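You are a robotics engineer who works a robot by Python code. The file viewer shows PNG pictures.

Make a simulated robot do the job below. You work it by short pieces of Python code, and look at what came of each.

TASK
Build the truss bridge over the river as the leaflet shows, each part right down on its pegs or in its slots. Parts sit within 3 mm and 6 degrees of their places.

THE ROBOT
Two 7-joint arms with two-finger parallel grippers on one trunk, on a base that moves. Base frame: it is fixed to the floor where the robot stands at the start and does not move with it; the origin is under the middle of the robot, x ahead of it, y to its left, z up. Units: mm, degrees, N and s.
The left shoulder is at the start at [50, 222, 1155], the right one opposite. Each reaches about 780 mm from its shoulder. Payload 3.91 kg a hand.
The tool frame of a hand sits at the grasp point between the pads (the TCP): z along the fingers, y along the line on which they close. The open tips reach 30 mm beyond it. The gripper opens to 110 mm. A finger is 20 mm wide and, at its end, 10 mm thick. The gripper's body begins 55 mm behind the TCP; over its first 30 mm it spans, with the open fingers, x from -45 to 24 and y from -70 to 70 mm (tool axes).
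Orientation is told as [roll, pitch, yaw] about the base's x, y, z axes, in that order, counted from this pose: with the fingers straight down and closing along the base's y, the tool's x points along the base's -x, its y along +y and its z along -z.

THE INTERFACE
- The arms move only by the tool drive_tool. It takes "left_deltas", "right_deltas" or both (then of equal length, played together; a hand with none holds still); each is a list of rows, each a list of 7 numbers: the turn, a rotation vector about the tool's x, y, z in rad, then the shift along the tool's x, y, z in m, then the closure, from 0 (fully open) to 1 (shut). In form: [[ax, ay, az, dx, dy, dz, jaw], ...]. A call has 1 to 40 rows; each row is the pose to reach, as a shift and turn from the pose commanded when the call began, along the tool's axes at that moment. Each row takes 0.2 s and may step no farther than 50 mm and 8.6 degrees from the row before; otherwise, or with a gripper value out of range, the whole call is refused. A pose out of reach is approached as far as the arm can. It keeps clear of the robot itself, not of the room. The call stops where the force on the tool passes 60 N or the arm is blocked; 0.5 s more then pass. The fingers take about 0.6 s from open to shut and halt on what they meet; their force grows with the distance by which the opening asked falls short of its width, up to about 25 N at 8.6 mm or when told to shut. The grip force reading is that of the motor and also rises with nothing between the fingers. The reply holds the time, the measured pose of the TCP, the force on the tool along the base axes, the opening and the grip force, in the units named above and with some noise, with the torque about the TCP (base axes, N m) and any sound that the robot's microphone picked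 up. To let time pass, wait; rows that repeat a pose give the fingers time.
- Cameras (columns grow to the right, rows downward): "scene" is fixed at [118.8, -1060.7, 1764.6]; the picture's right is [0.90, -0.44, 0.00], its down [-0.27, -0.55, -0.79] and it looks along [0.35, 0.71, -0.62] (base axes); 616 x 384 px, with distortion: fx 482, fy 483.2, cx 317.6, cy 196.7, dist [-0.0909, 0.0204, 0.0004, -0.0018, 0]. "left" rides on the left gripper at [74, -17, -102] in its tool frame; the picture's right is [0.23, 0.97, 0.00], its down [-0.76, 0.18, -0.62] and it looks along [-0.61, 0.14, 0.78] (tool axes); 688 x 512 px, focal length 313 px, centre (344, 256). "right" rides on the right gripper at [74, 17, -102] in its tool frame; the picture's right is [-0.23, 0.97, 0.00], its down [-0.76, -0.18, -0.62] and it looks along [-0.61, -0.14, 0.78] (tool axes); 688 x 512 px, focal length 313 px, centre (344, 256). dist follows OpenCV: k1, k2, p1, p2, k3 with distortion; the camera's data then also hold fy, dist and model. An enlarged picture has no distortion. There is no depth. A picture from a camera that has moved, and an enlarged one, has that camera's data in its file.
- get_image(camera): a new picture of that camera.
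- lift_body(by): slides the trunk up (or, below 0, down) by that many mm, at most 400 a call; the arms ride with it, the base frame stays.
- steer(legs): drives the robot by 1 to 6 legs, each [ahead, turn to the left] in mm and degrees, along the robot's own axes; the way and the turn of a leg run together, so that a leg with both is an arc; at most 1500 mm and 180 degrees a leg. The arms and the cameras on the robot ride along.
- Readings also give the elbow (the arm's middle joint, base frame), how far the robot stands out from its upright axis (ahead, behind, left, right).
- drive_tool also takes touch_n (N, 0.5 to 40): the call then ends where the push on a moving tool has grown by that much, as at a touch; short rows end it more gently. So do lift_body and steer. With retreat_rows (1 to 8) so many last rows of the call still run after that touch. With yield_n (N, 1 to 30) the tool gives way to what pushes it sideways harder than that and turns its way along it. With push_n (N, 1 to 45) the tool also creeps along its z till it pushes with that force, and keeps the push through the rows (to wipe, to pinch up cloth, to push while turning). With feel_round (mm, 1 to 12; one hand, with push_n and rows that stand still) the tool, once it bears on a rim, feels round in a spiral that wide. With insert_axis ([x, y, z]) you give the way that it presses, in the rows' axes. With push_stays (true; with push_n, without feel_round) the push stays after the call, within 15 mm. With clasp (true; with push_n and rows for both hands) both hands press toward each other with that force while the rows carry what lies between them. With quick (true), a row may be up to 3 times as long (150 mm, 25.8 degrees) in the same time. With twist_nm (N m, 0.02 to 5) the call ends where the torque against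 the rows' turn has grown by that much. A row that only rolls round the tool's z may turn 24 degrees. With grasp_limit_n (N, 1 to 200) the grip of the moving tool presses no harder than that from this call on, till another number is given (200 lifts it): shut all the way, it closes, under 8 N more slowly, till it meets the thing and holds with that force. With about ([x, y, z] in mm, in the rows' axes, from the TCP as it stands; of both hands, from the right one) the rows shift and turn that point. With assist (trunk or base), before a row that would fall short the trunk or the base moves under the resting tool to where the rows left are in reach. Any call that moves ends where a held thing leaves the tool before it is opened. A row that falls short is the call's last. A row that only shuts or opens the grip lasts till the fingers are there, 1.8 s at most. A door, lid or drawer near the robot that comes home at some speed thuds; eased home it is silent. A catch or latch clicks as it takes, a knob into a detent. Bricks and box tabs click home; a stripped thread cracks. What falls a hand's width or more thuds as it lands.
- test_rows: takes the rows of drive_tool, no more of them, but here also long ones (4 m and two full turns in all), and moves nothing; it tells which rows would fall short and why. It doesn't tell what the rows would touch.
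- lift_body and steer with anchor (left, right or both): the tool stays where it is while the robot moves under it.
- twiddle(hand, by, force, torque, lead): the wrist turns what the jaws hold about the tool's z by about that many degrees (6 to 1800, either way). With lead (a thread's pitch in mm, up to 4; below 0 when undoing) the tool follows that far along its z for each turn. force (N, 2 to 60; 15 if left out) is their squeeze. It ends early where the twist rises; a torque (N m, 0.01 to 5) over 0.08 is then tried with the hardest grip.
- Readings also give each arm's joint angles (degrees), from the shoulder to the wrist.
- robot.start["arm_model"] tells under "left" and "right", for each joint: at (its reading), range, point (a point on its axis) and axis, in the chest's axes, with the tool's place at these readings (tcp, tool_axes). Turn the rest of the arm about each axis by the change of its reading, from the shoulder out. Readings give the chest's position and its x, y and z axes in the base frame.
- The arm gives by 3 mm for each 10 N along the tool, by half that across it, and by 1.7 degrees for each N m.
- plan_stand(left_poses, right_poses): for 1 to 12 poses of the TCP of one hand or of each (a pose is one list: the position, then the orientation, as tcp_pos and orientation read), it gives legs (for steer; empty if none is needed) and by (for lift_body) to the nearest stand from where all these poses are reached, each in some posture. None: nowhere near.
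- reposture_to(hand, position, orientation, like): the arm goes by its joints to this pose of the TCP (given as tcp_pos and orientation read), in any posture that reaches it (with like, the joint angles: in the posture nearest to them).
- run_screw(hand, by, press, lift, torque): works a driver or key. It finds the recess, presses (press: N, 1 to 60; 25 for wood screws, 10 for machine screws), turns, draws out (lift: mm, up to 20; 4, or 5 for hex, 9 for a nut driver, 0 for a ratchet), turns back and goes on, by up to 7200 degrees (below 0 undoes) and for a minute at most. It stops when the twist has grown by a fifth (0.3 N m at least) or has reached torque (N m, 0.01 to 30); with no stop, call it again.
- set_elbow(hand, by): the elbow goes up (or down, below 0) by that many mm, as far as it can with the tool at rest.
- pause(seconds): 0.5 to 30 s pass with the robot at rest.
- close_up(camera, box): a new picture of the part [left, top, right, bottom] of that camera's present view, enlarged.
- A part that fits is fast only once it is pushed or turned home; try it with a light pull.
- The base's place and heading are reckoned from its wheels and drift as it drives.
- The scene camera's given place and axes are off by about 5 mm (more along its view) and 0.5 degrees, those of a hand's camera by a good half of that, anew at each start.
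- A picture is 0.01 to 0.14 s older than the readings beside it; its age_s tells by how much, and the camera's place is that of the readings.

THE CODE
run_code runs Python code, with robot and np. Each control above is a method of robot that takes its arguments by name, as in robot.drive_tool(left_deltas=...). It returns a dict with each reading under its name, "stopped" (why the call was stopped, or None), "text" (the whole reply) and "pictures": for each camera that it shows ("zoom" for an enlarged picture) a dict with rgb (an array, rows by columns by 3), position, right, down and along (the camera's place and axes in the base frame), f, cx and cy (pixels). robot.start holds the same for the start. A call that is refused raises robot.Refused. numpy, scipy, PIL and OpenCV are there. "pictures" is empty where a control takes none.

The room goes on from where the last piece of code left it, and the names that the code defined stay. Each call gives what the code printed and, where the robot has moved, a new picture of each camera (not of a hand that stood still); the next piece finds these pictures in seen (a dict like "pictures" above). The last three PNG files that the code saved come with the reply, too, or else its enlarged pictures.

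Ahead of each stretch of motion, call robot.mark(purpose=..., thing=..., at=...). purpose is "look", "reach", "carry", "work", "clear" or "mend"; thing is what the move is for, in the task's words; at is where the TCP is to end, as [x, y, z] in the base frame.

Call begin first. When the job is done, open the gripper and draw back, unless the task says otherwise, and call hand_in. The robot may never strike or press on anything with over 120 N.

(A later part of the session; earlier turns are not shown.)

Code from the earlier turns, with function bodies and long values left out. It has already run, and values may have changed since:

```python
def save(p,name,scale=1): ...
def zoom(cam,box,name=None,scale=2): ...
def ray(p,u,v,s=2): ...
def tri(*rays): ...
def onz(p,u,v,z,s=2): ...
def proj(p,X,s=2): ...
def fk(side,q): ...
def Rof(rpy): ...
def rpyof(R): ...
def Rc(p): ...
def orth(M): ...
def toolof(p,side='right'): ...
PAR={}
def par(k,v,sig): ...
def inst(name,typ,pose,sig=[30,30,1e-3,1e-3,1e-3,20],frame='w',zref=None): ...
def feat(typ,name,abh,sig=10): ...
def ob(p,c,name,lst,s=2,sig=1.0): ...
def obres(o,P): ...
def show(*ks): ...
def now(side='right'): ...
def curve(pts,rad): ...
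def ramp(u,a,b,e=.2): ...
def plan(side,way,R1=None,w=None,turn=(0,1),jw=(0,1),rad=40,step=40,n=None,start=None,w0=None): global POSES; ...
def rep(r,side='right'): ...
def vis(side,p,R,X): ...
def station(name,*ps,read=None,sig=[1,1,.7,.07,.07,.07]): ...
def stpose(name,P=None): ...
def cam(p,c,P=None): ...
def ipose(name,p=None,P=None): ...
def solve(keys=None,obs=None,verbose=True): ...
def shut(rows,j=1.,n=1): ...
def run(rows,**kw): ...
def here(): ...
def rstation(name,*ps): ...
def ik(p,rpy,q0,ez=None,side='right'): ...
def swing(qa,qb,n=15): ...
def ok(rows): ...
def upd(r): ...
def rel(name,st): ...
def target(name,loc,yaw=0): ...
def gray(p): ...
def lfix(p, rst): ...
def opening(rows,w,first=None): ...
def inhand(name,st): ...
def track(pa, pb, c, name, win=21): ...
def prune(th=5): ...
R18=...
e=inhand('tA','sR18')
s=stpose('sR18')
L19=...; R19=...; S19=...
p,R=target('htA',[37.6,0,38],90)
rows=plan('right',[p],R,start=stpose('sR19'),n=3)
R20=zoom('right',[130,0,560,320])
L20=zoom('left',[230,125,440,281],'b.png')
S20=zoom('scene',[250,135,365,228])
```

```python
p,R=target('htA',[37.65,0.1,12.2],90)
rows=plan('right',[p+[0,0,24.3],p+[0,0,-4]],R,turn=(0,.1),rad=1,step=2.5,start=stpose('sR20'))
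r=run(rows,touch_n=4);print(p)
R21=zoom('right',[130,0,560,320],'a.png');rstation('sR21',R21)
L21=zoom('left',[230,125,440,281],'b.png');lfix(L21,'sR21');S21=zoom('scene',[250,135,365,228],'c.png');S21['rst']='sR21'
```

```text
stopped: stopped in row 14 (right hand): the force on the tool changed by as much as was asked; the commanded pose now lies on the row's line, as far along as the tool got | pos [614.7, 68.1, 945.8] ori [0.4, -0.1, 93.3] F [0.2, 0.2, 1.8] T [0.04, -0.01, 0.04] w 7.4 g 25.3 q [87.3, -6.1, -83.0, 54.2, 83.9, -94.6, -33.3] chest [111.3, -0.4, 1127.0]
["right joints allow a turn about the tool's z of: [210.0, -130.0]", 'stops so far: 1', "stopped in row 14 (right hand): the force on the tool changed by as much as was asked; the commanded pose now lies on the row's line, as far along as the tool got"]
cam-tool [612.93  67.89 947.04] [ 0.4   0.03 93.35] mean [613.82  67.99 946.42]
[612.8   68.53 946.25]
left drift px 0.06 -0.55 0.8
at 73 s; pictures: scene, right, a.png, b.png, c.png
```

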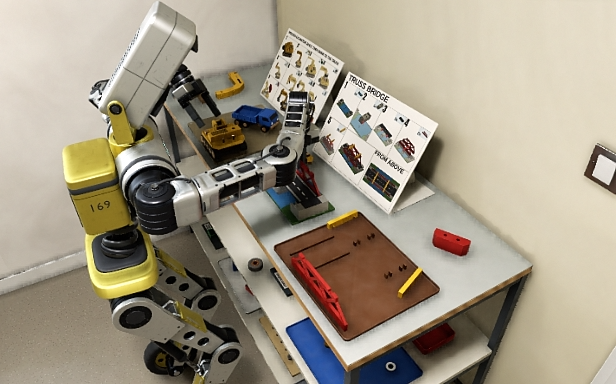

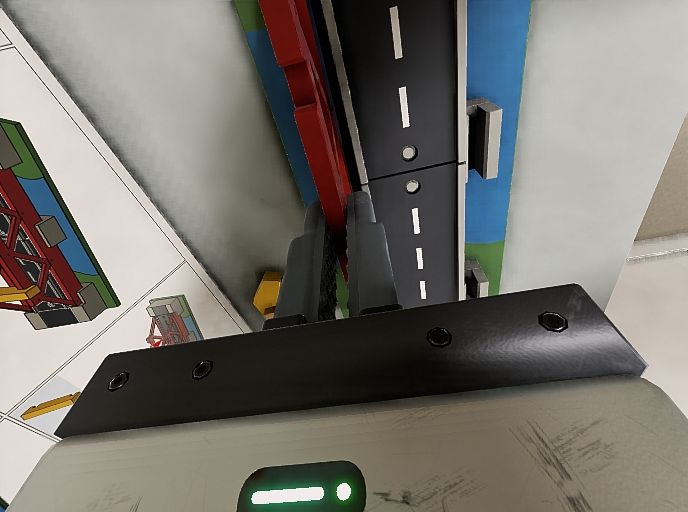

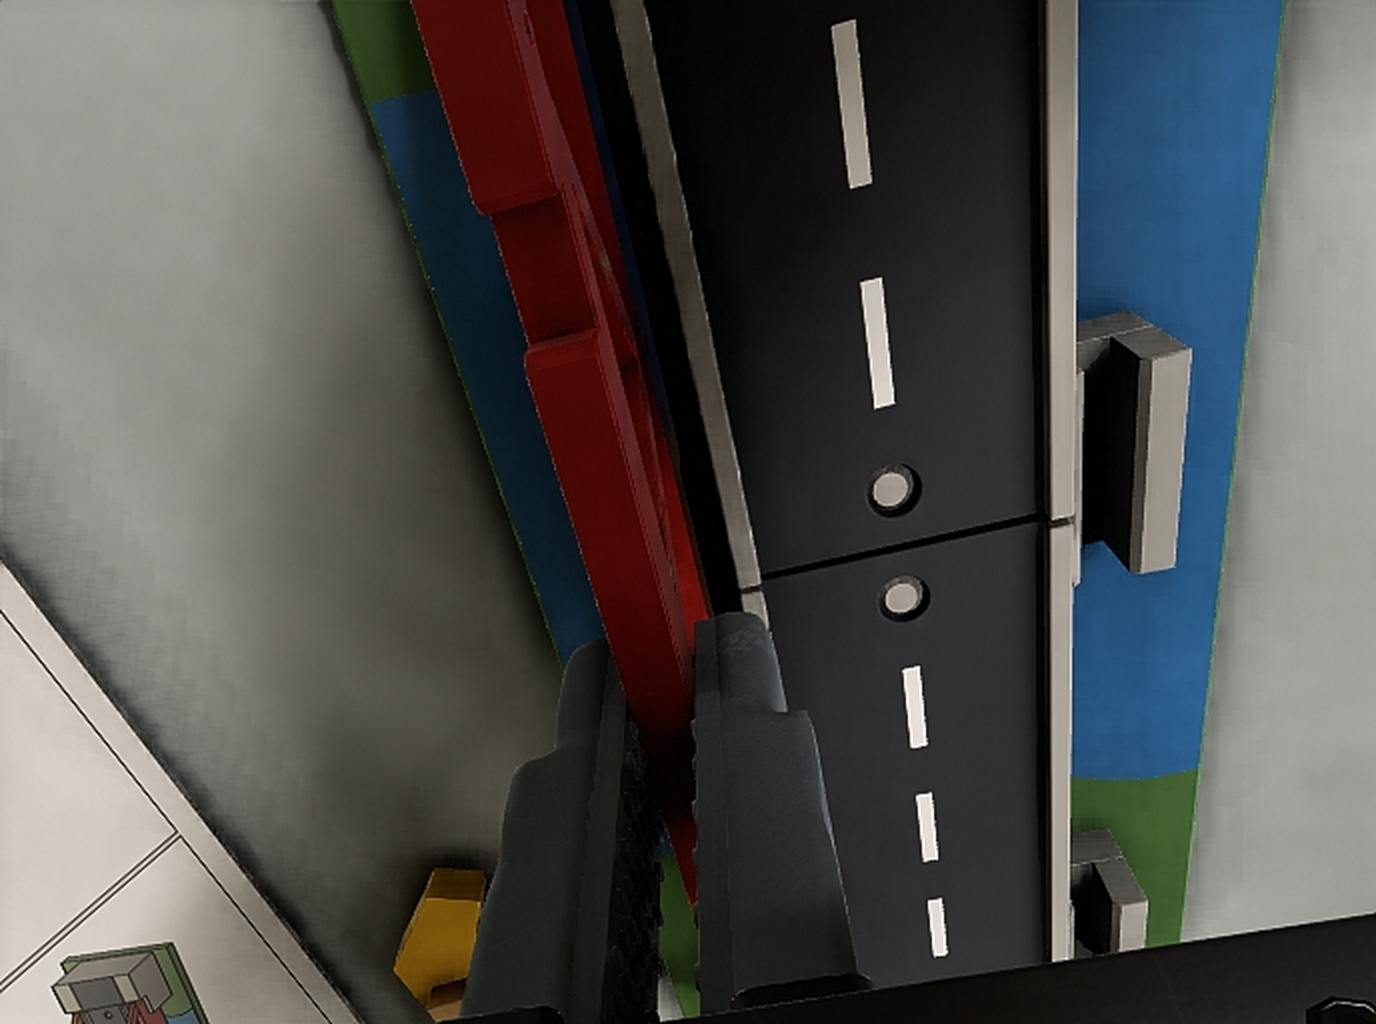

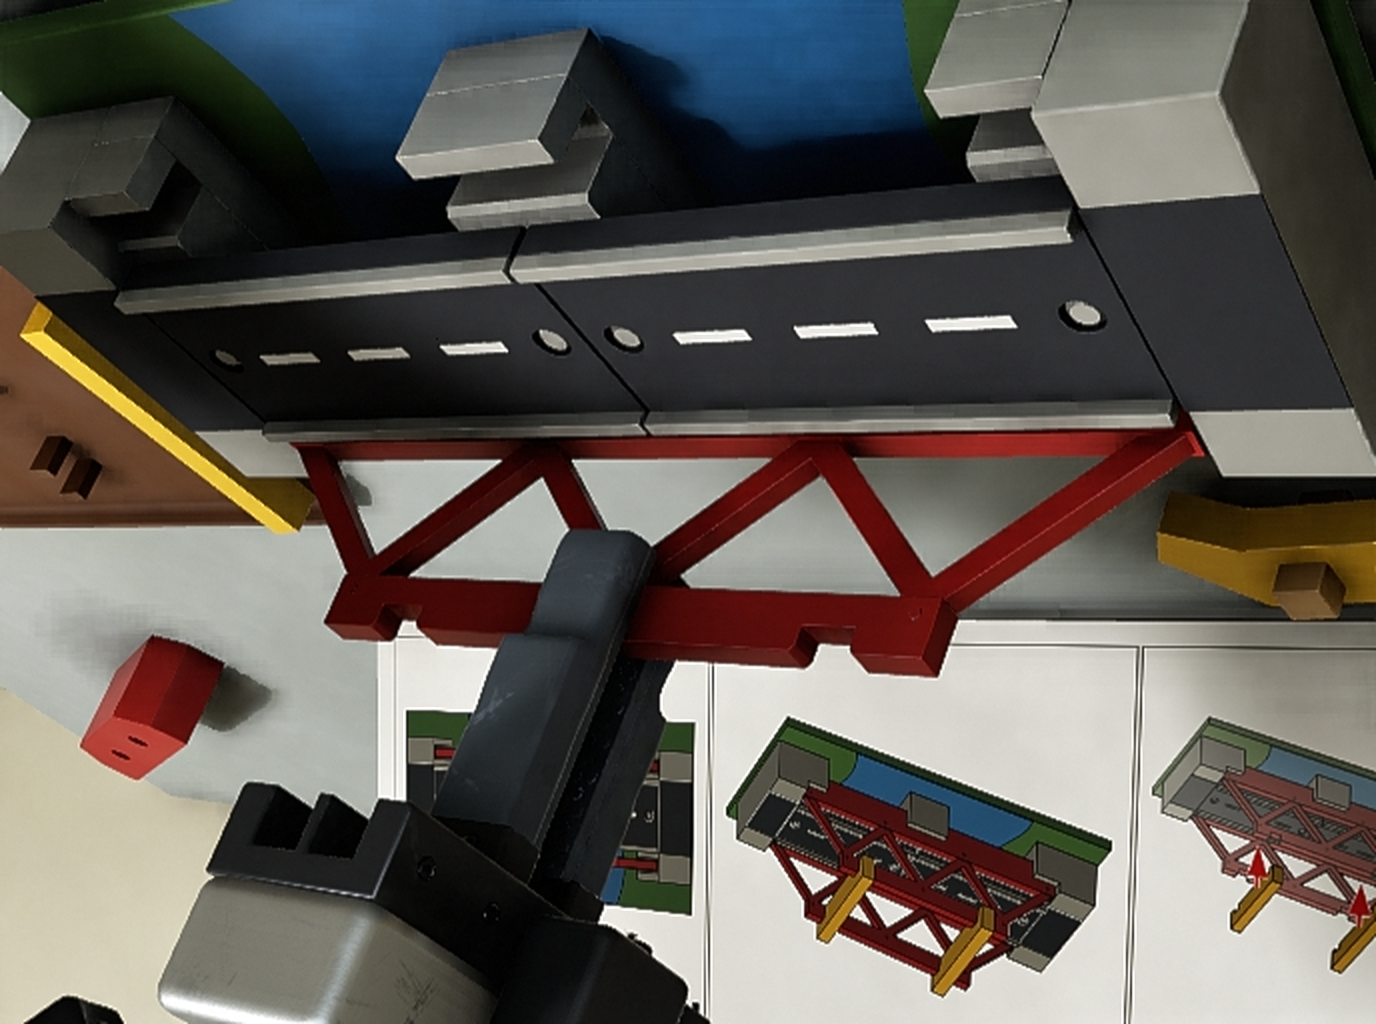

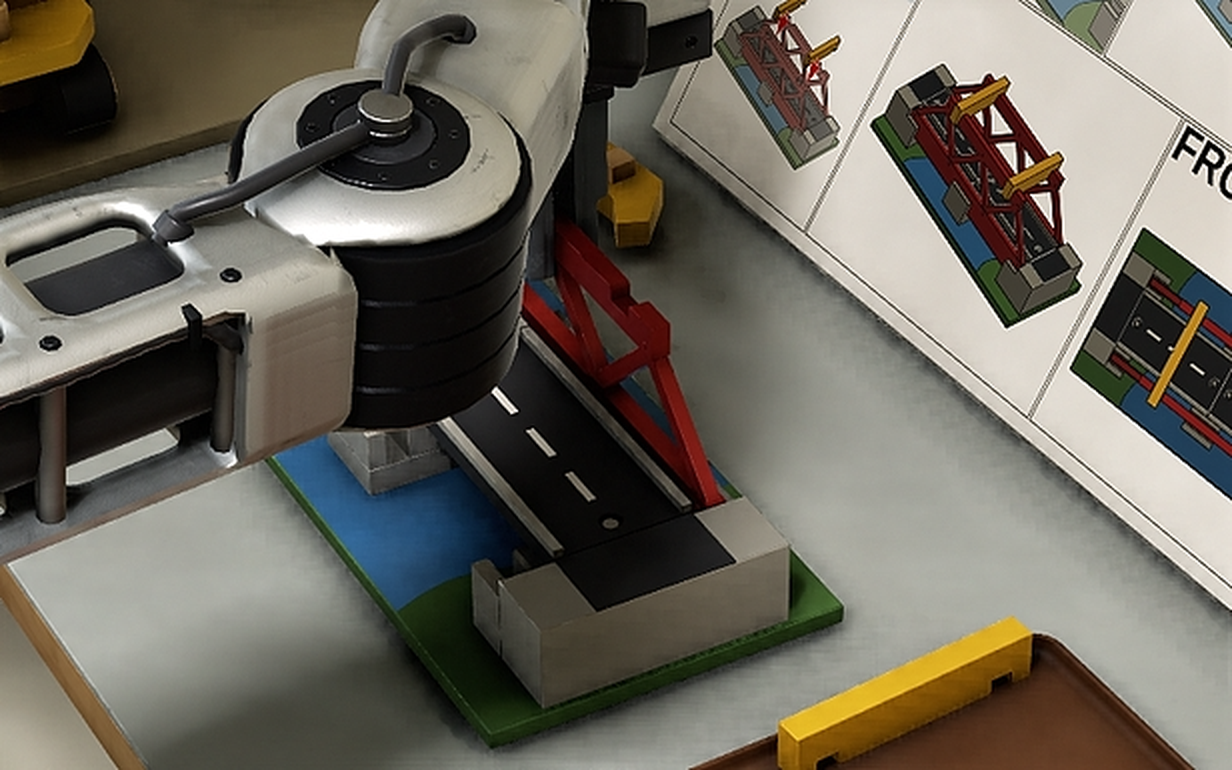

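```python
s=here()
robot.mark(purpose='clear',thing='truss',at=[613,68,1000])
r=run([[0,0,0,0,0,0,1-32/110]])
t,_=ipose('tB');yw=PAR['tB'][5]
robot.mark(purpose='reach',thing='second truss',at=[float(t[0]),float(t[1]),929])
rows=plan('right',[[s[0][0],s[0][1],1008],[t[0],t[1],995],[t[0],t[1],961]],[0,0,yw],w=32,rad=[(35,60),(70,28)],turn=(.15,.9),start=s)
if ok(rows):
    r=run(rows);R22=zoom('right',[130,0,560,320],'a.png');rstation('sR22',R22);print(r['right_elbow'])
    L22=zoom('left',[230,125,440,281],'b.png');lfix(L22,'sR22');S22=zoom('scene',[245,135,360,228],'c.png')
```

```text
stopped: None | pos [614.7, 68.0, 945.7] ori [0.4, -0.1, 93.3] F [0.2, -0.4, -0.6] T [0.02, 0.01, -0.01] w 31.6 g 0.0 q [87.3, -6.1, -83.0, 54.3, 83.9, -94.6, -33.3] chest [111.3, -0.4, 1127.0]
['left_mean force: [-0.14, -0.23, -0.25]', 'right_mean force: [-0.22, 0.61, -0.29]', "right joints allow a turn about the tool's z of: [210.0, -130.0]", 'stops so far: 1']
cam-tool [612.93  67.8  946.95] [ 0.4   0.02 93.34] mean [613.81  67.9  946.33]
stopped: None | pos [467.3, -364.0, 957.7] ori [-0.1, 0.0, 95.9] F [0.6, -0.6, 0.2] T [0.02, -0.01, -0.02] w 31.6 g 0.1 q [82.2, 82.1, -77.9, 117.6, 91.1, -94.4, -60.4] chest [110.5, -0.9, 1129.7]
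["right joints allow a turn about the tool's z of: [230.0, -110.0]", 'stops so far: 1']
cam-tool [ 467.12 -363.34  957.94] [ 0.01 -0.03 96.  ] mean [ 467.21 -363.67  957.82]
[220.9, -512.7, 1124.8]
left drift px 0.11 -0.49 0.83
at 77 s; pictures: scene, right, a.png, b.png, c.png
```

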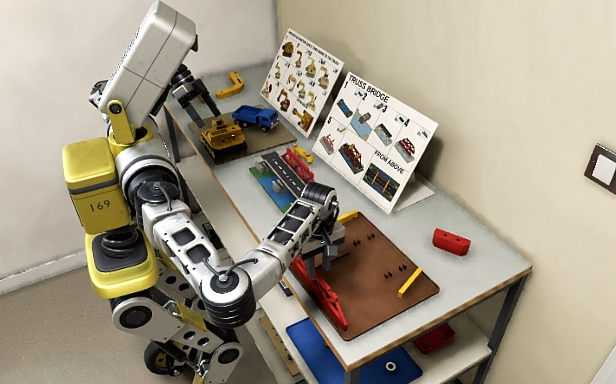

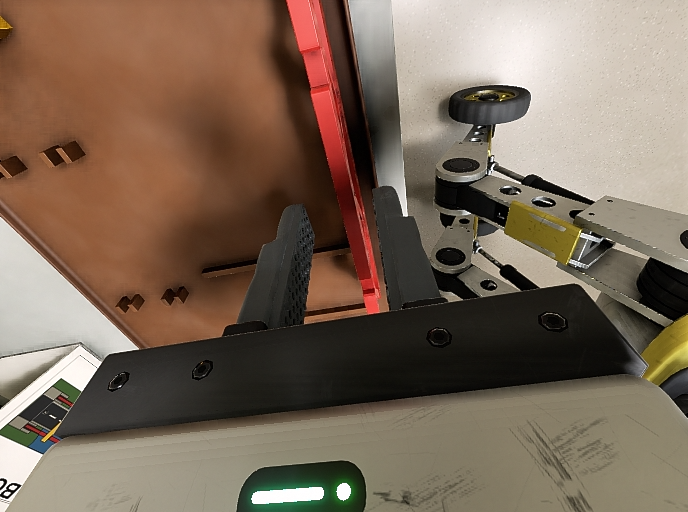

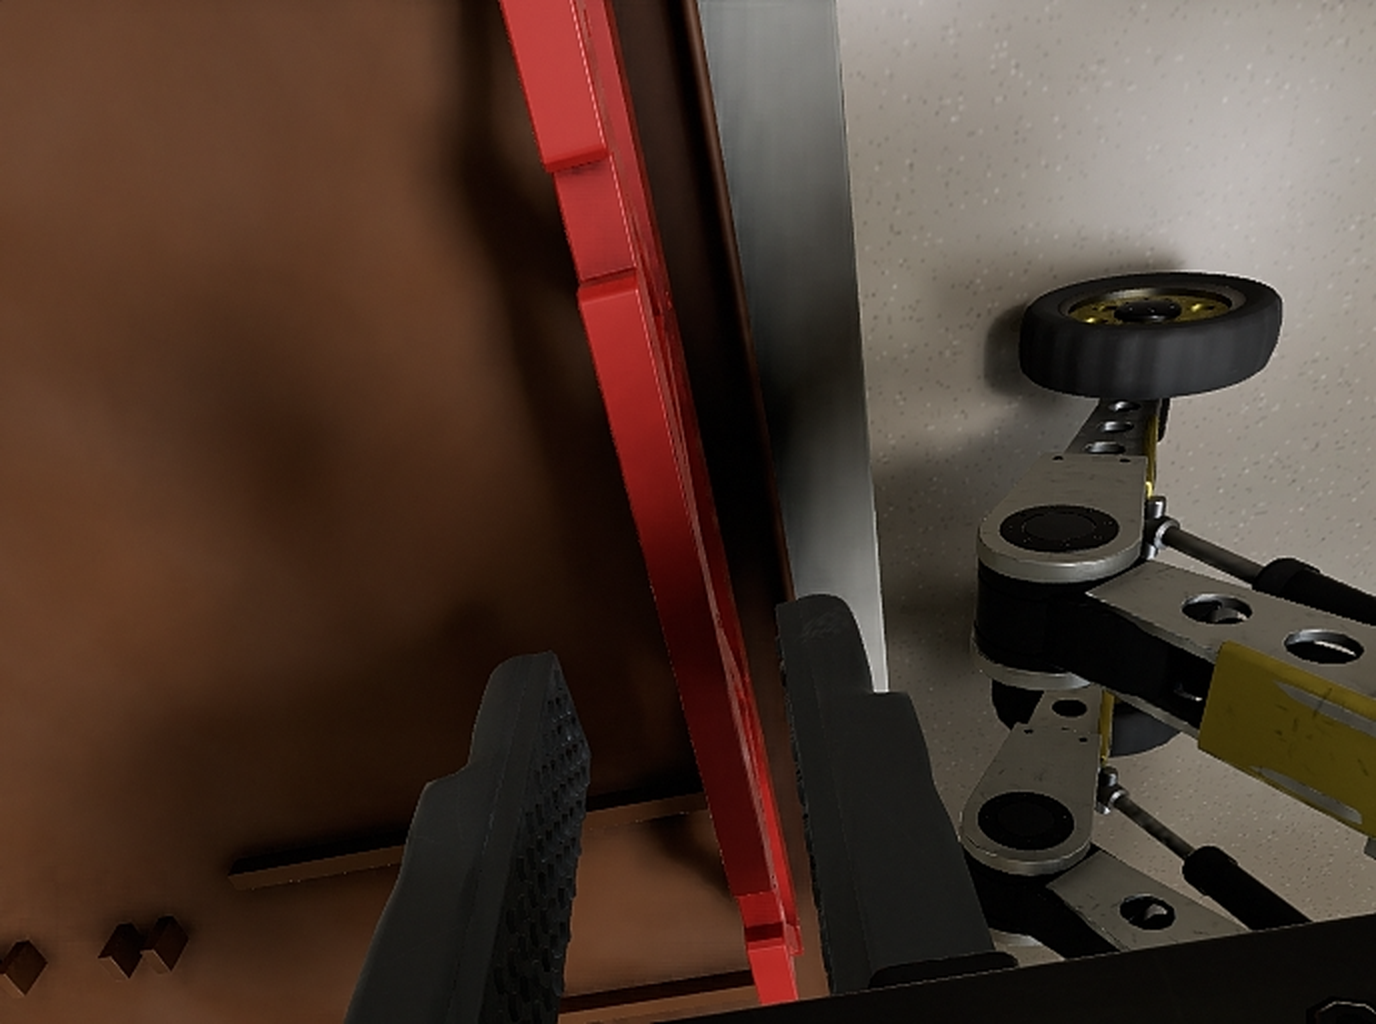

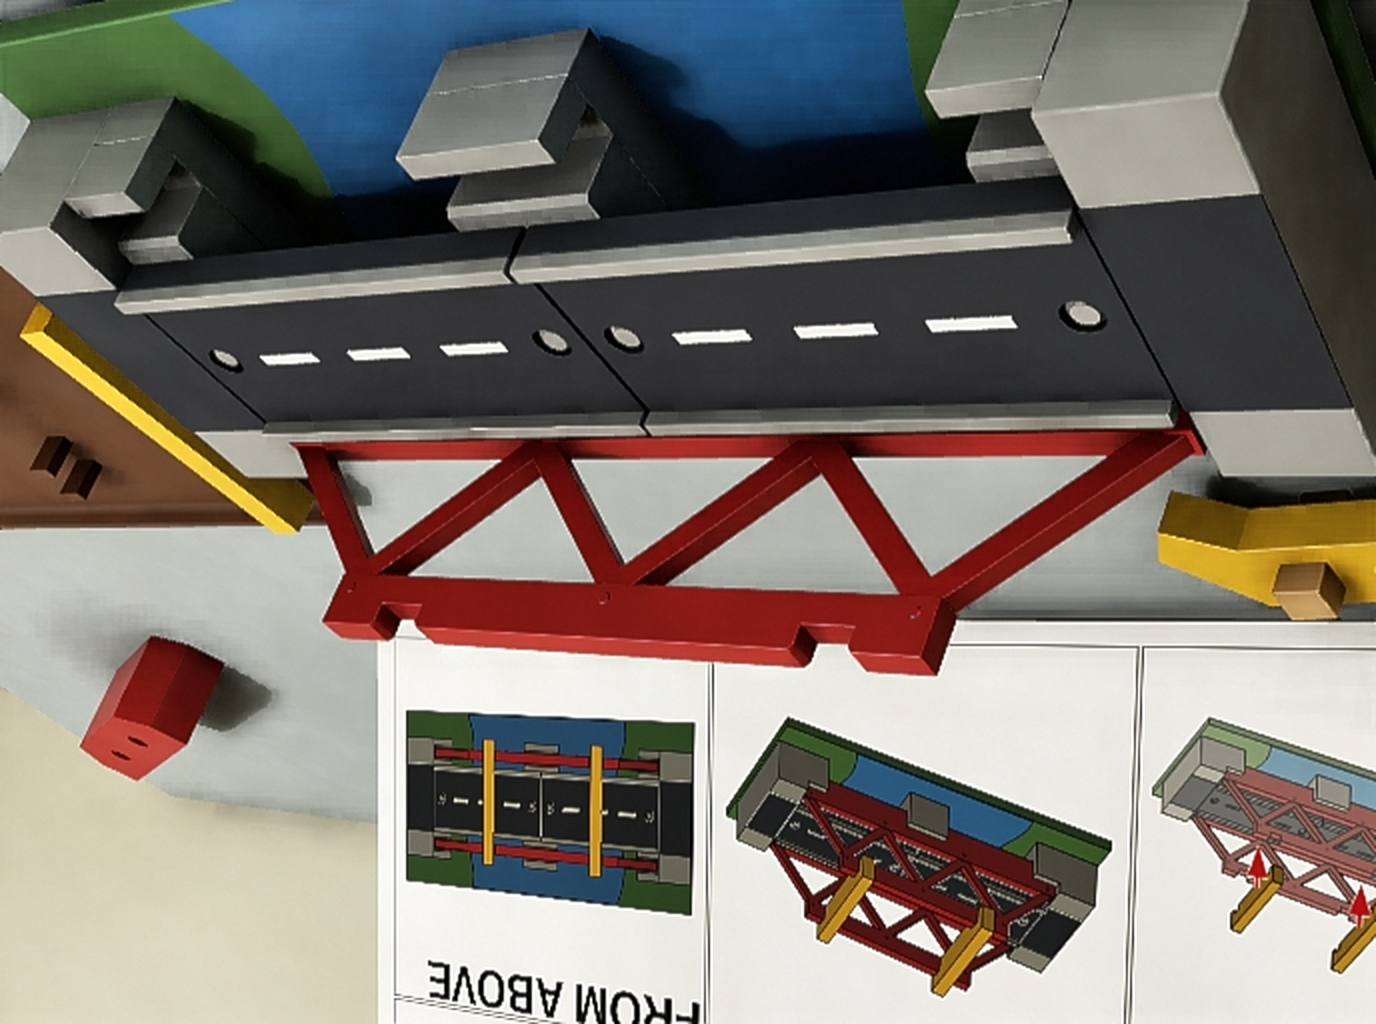

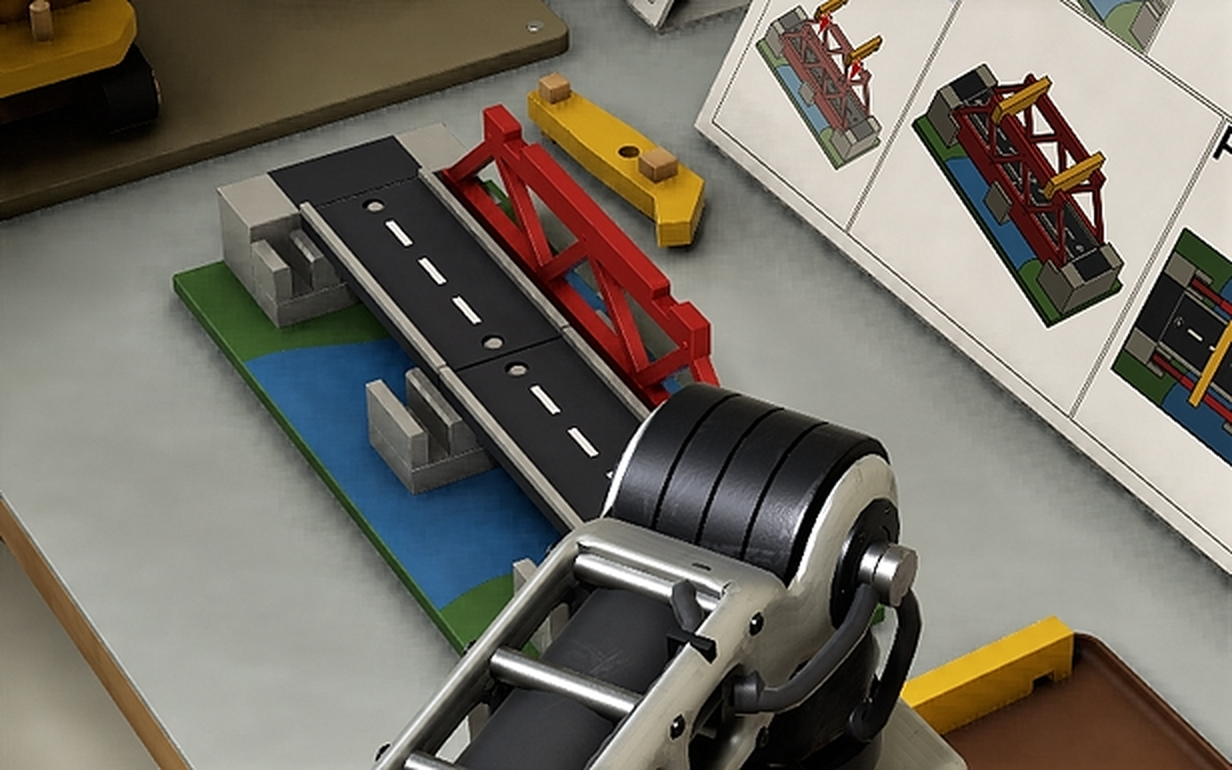

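```python
ob(R22,'R','tB',[('ni',-1,-1,579,303),('ni',-1,1,638,290),('ni',1,-1,732,897),('ni',1,1,770,892),('no',-1,-1,544,165),('no',-1,1,606,149),('bt',1,1,803,952)])
inst('ptA','T',[37.8,0,12.2,0,0,90],[1,1,1,2,.5,1],frame='base')
ob(L22,'L','ptA',[('bt',-1,1,289,444),('bt',1,1,1189,430),('bt',1,-1,1203,454),('te',-1,1,322,621),('te',1,1,921,653),('te',1,-1,936,675),('v',1,1,816,456),('v',-1,1,538,456),('nbi',1,1,803,624),('nbo',1,1,857,625),('nbi',-1,1,423,604),('nbo',-1,1,381,602),('a',0,1,626,571)][:-1])
ob(S22,'S','ptA',[('te',1,1,483,109),('te',1,-1,501,104),('te',-1,1,692,329),('te',-1,-1,711,323)])
solve();e=inhand('tB','sR22');print(e);show('tB','ptA')
if np.abs(e[0][:2]).max()<5:
    t,_=ipose('tB');yw=PAR['tB'][5]
    rows=plan('right',[t+[0,0,102],t+[0,0,85]],[0,0,yw],rad=8,step=15,start=stpose('sR22'))
    r=run(shut(rows));R23=zoom('right',[130,0,560,320]);rstation('sR23',R23)
    if 6<r['right_width']<9:
        p,R=target('htA',[-37.8,0,43],90)
        robot.mark(purpose='carry',thing='second truss',at=[float(p[0]),float(p[1]),float(p[2]-31)])
        s=here()
        rows=plan('right',[[s[0][0],s[0][1],1000],[p[0],p[1],1005],p],R,rad=[(45,70),(60,25)],turn=(.15,.88),start=s)
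        if ok(rows):
            r=run(rows);R24=zoom('right',[130,0,560,320],'a.png');rstation('sR24',R24)
            L24=zoom('left',[200,110,440,289],'b.png');lfix(L24,'sR24')
            S24=zoom('scene',[250,135,365,228],'c.png');S24['rst']='sR24'
```

```text
res 6 R0 pier ('peg', 0, -1) [0.43 2.8 ]
res 6 R0 pier ('peg', 0, 1) [0.57 3.04]
rms 0.55 cost 173.0
(array([   0.25,    2.63, -113.9 ]), array([ 0.05,  0.02, -0.44]))
tB [ 464.56 -363.55    0.      0.      0.     95.53] +- [0.36 0.34 0.   0.   0.   0.1 ]
ptA [38.08 -0.28 11.8  -0.2   0.11 89.89] +- [0.5  0.3  0.28 0.4  0.12 0.15]
stopped: None | pos [463.5, -364.2, 929.3] ori [0.0, 0.1, 95.4] F [-0.8, 0.6, 0.6] T [-0.02, 0.02, 0.04] w 7.4 g 25.0 q [78.7, 82.7, -79.8, 118.4, 88.2, -89.8, -59.8] chest [110.5, -0.9, 1129.7]
["right joints allow a turn about the tool's z of: [230.0, -110.0]", 'stops so far: 1']
cam-tool [ 462.17 -363.19  928.93] [-0.02  0.06 95.48] mean [ 462.84 -363.7   929.11]
stopped: None | pos [539.5, 63.7, 978.8] ori [0.1, -0.1, 93.1] F [0.5, -0.5, -1.1] T [-0.01, -0.02, 0.0] w 7.4 g 25.0 q [90.2, 1.8, -82.7, 79.4, 88.9, -97.1, -15.7] chest [110.6, -0.9, 1130.1]
["right joints allow a turn about the tool's z of: [190.0, -150.0]", 'stops so far: 1']
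cam-tool [538.65  65.05 978.48] [ 0.1  -0.16 93.26] mean [539.08  64.37 978.64]
left drift px -0.29 -0.4 0.84
at 82 s; pictures: scene, right, a.png, b.png, c.png
```

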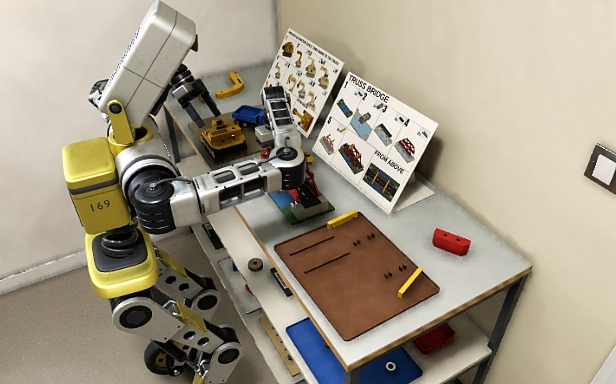

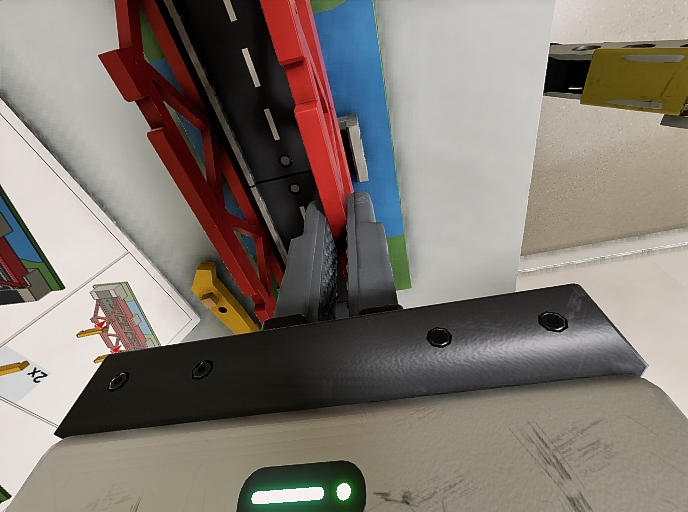

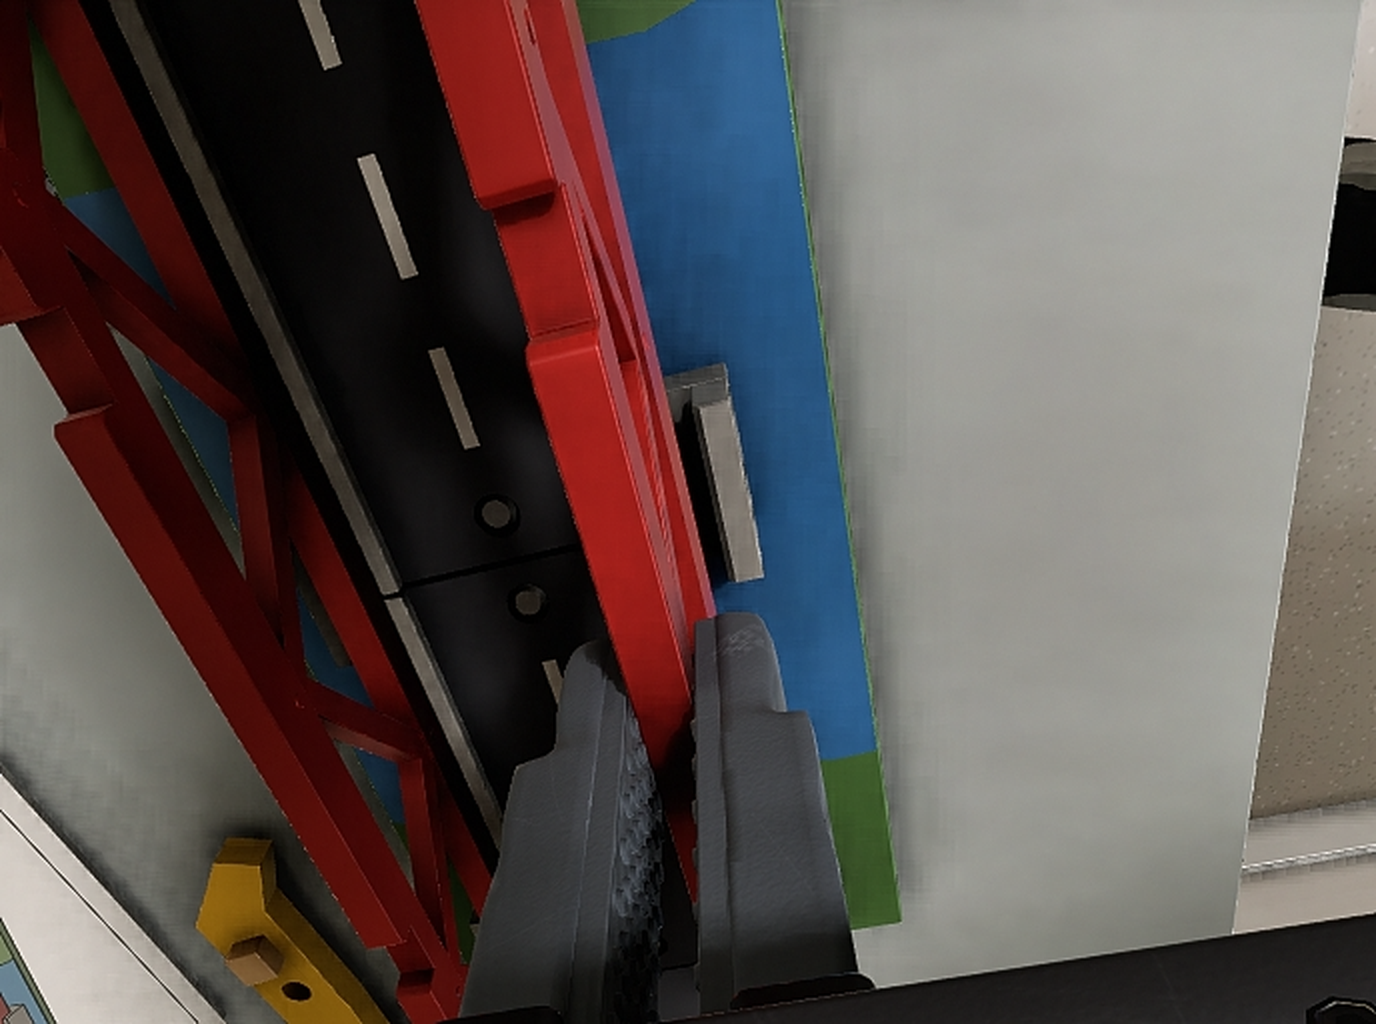

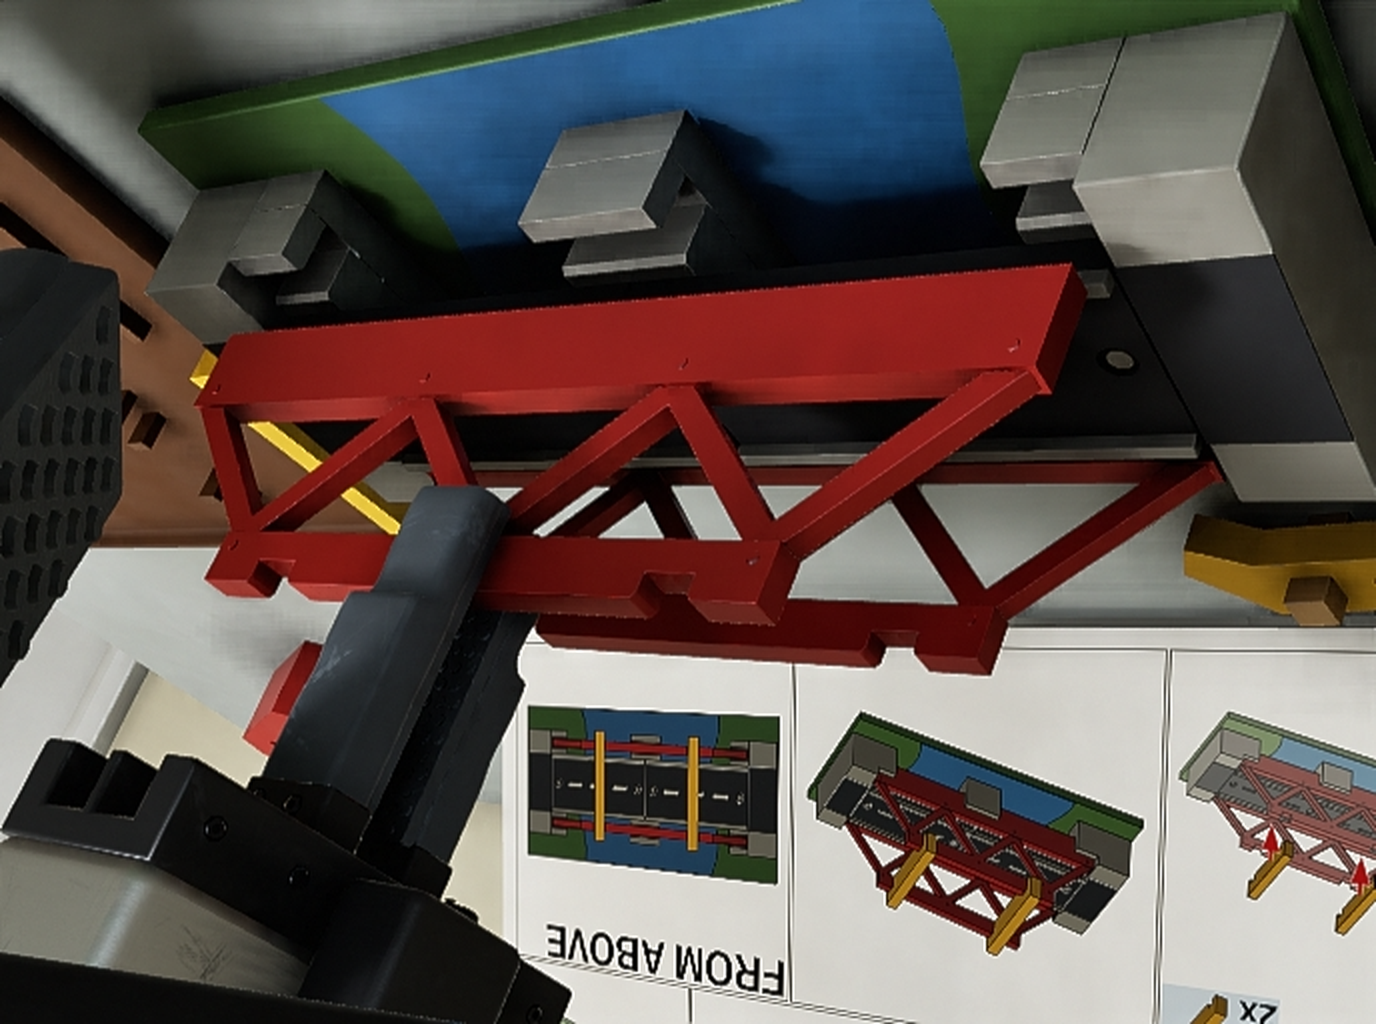

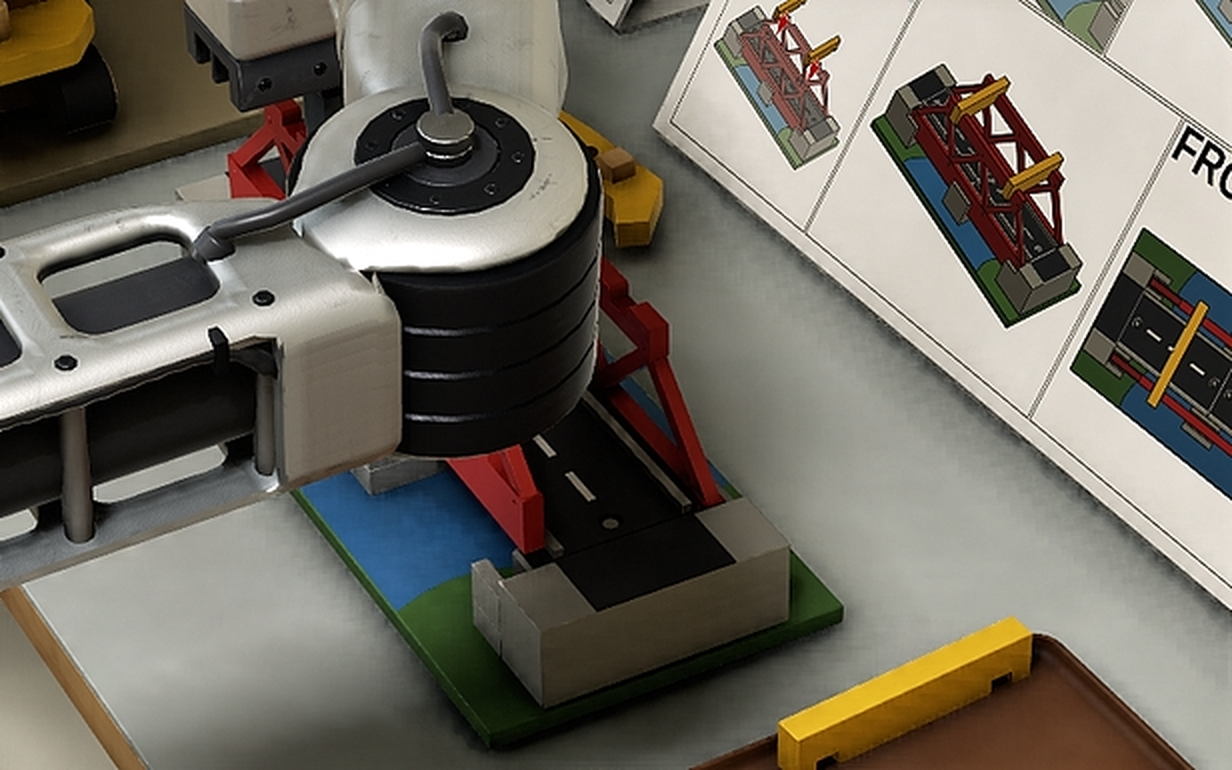

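```python
inst('htB','T',[0,0,-84.8,0,0,0],[1.5,1,1,.6,.5,1],frame='t');inst('ppier3','P',[-.3,0,0,0,0,0],[.4,.3,.1,1e-3,1e-3,.4],frame='base')
ob(L24,'L','htB',[('be',1,1,1072,263),('be',1,-1,1087,290),('be',-1,1,231,335),('bt',-1,1,194,404),('bt',1,1,1034,366),('bt',1,-1,1050,393),('te',-1,1,204,577),('te',1,1,758,599),('te',1,-1,775,625),('v',1,1,668,402),('v',-1,1,412,414),('nbi',1,1,643,573),('nbo',1,1,698,574),('nbi',-1,1,298,561)])
ob(L24,'L','base',[('ri',-1,1,1114,268),('ro',-1,1,1274,254),('ri',1,1,1208,444),('ro',1,1,1355,441),('wall',-1,1,980,164),('kNR',1,1,322,99),('wall',-1,-1,283,255)])
ob(L24,'L','ppier3',[('bot',-1,1,688,110),('top',-1,1,642,208),('top',-1,-1,518,223),('bot',-1,-1,563,129)])
ob(S24,'S','htB',[('be',-1,1,524,554),('be',-1,-1,542,548),('bt',-1,1,522,499),('bt',-1,-1,542,493),('bt',1,1,227,157)])
ob(R24,'R','pd2',[('dash',0,0,388,218),('dash',1,0,455,400)])
ob(R24,'R','ppier3',[('peg',0,-1,496,514),('peg',0,1,528,601),('top',-1,-1,731,397),('top',-1,1,764,577),('bot',-1,-1,723,363)])
ob(R24,'R','base',[('kNL',1,1,876,751)]);ob(R24,'R','ptA',[('ni',-1,-1,54,434),('ni',1,-1,369,948),('v',-1,1,255,413)][:2])
ob(R24,'R','htB',[('ni',-1,-1,528,367),('ni',-1,1,600,350),('no',-1,-1,477,198),('no',-1,1,555,178)],sig=2)
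solve();show('htB','ppier3','sR24');e=rel('htB','sR24');print(e)
if abs(e[0][0]+37.8)<4 and abs(e[0][1])<3:
    p,R=target('htB',[-37.9,-.1,38],90)
    rows=plan('right',[p],R,start=stpose('sR24'),n=3)
    r=run(rows);R25=zoom('right',[130,0,560,320],'a.png');rstation('sR25',R25)
    L25=zoom('left',[200,110,440,289],'b.png');lfix(L25,'sR25');S25=zoom('scene',[250,135,365,228],'c.png');S25['rst']='sR25'
    track(R24,R25,'R','ppier3');track(L24,L25,'L','htB',13);track(S24,S25,'S','htB',11)
    solve(verbose=False);prune(3.5);solve();print(rel('htB','sR25'))
```

```text
res 6 R0 pier ('peg', 0, -1) [0.45 2.8 ]
res 6 R0 pier ('peg', 0, 1) [0.56 3.04]
rms 0.56 cost 191.2
htB [ -0.44  -0.05 -85.34  -0.16   0.06   0.11] +- [0.29 0.32 0.5  0.22 0.12 0.13]
ppier3 [-0.19  0.02 -0.01  0.    0.   -0.13] +- [0.19 0.2  0.09 0.   0.   0.23]
sR24 [ 0.62 -0.66 -0.04 -0.01 -0.    0.01] +- [0.28 0.28 0.34 0.06 0.06 0.06]
(array([-35.63,  -0.67,  43.27]), array([-0.06, -0.06, 89.89]))
stopped: None | pos [536.1, 63.6, 973.8] ori [0.1, -0.1, 93.2] F [0.0, 1.0, -0.9] T [0.01, -0.03, -0.02] w 7.4 g 24.9 q [89.7, 1.9, -83.0, 80.2, 88.6, -96.8, -15.1] chest [110.6, -0.9, 1130.1]
["right joints allow a turn about the tool's z of: [190.0, -150.0]", 'stops so far: 1']
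cam-tool [535.55  65.05 975.16] [ 0.19 -0.17 93.29] mean [535.82  64.32 974.48]
left drift px -0.08 -0.28 0.85
ppier3 [[1.9, 0.8], [1.7, 0.9], [3.3, 0.5], [2.2, 0.1], [2.2, 1.0]]
htB [[-0.6, 2.1], [-0.9, -21.5], [-4.7, 10.7], [1.1, 0.9], [0.1, 0.9], [2.6, 5.0], [-21.6, -8.2], [65.9, -34.3], [93.2, 5.2], [0.6, 0.6], [0.6, 0.5], [0.4, -0.1], [1.2, 7.9], [0.5, 0.1]]
htB [[1.6, -6.2], [4.0, -8.0], [1.2, 0.3], [1.3, 0.1], [1.0, 0.2]]
rms 3.52 cost 642.3
res 6 R0 pier ('peg', 0, -1) [0.48 2.82]
res 6 R0 pier ('peg', 0, 1) [0.56 3.07]
rms 0.57 cost 200.8
(array([-38.77,  -0.24,  38.97]), array([-0.07, -0.09, 89.99]))
at 83 s; pictures: scene, right, a.png, b.png, c.png
```

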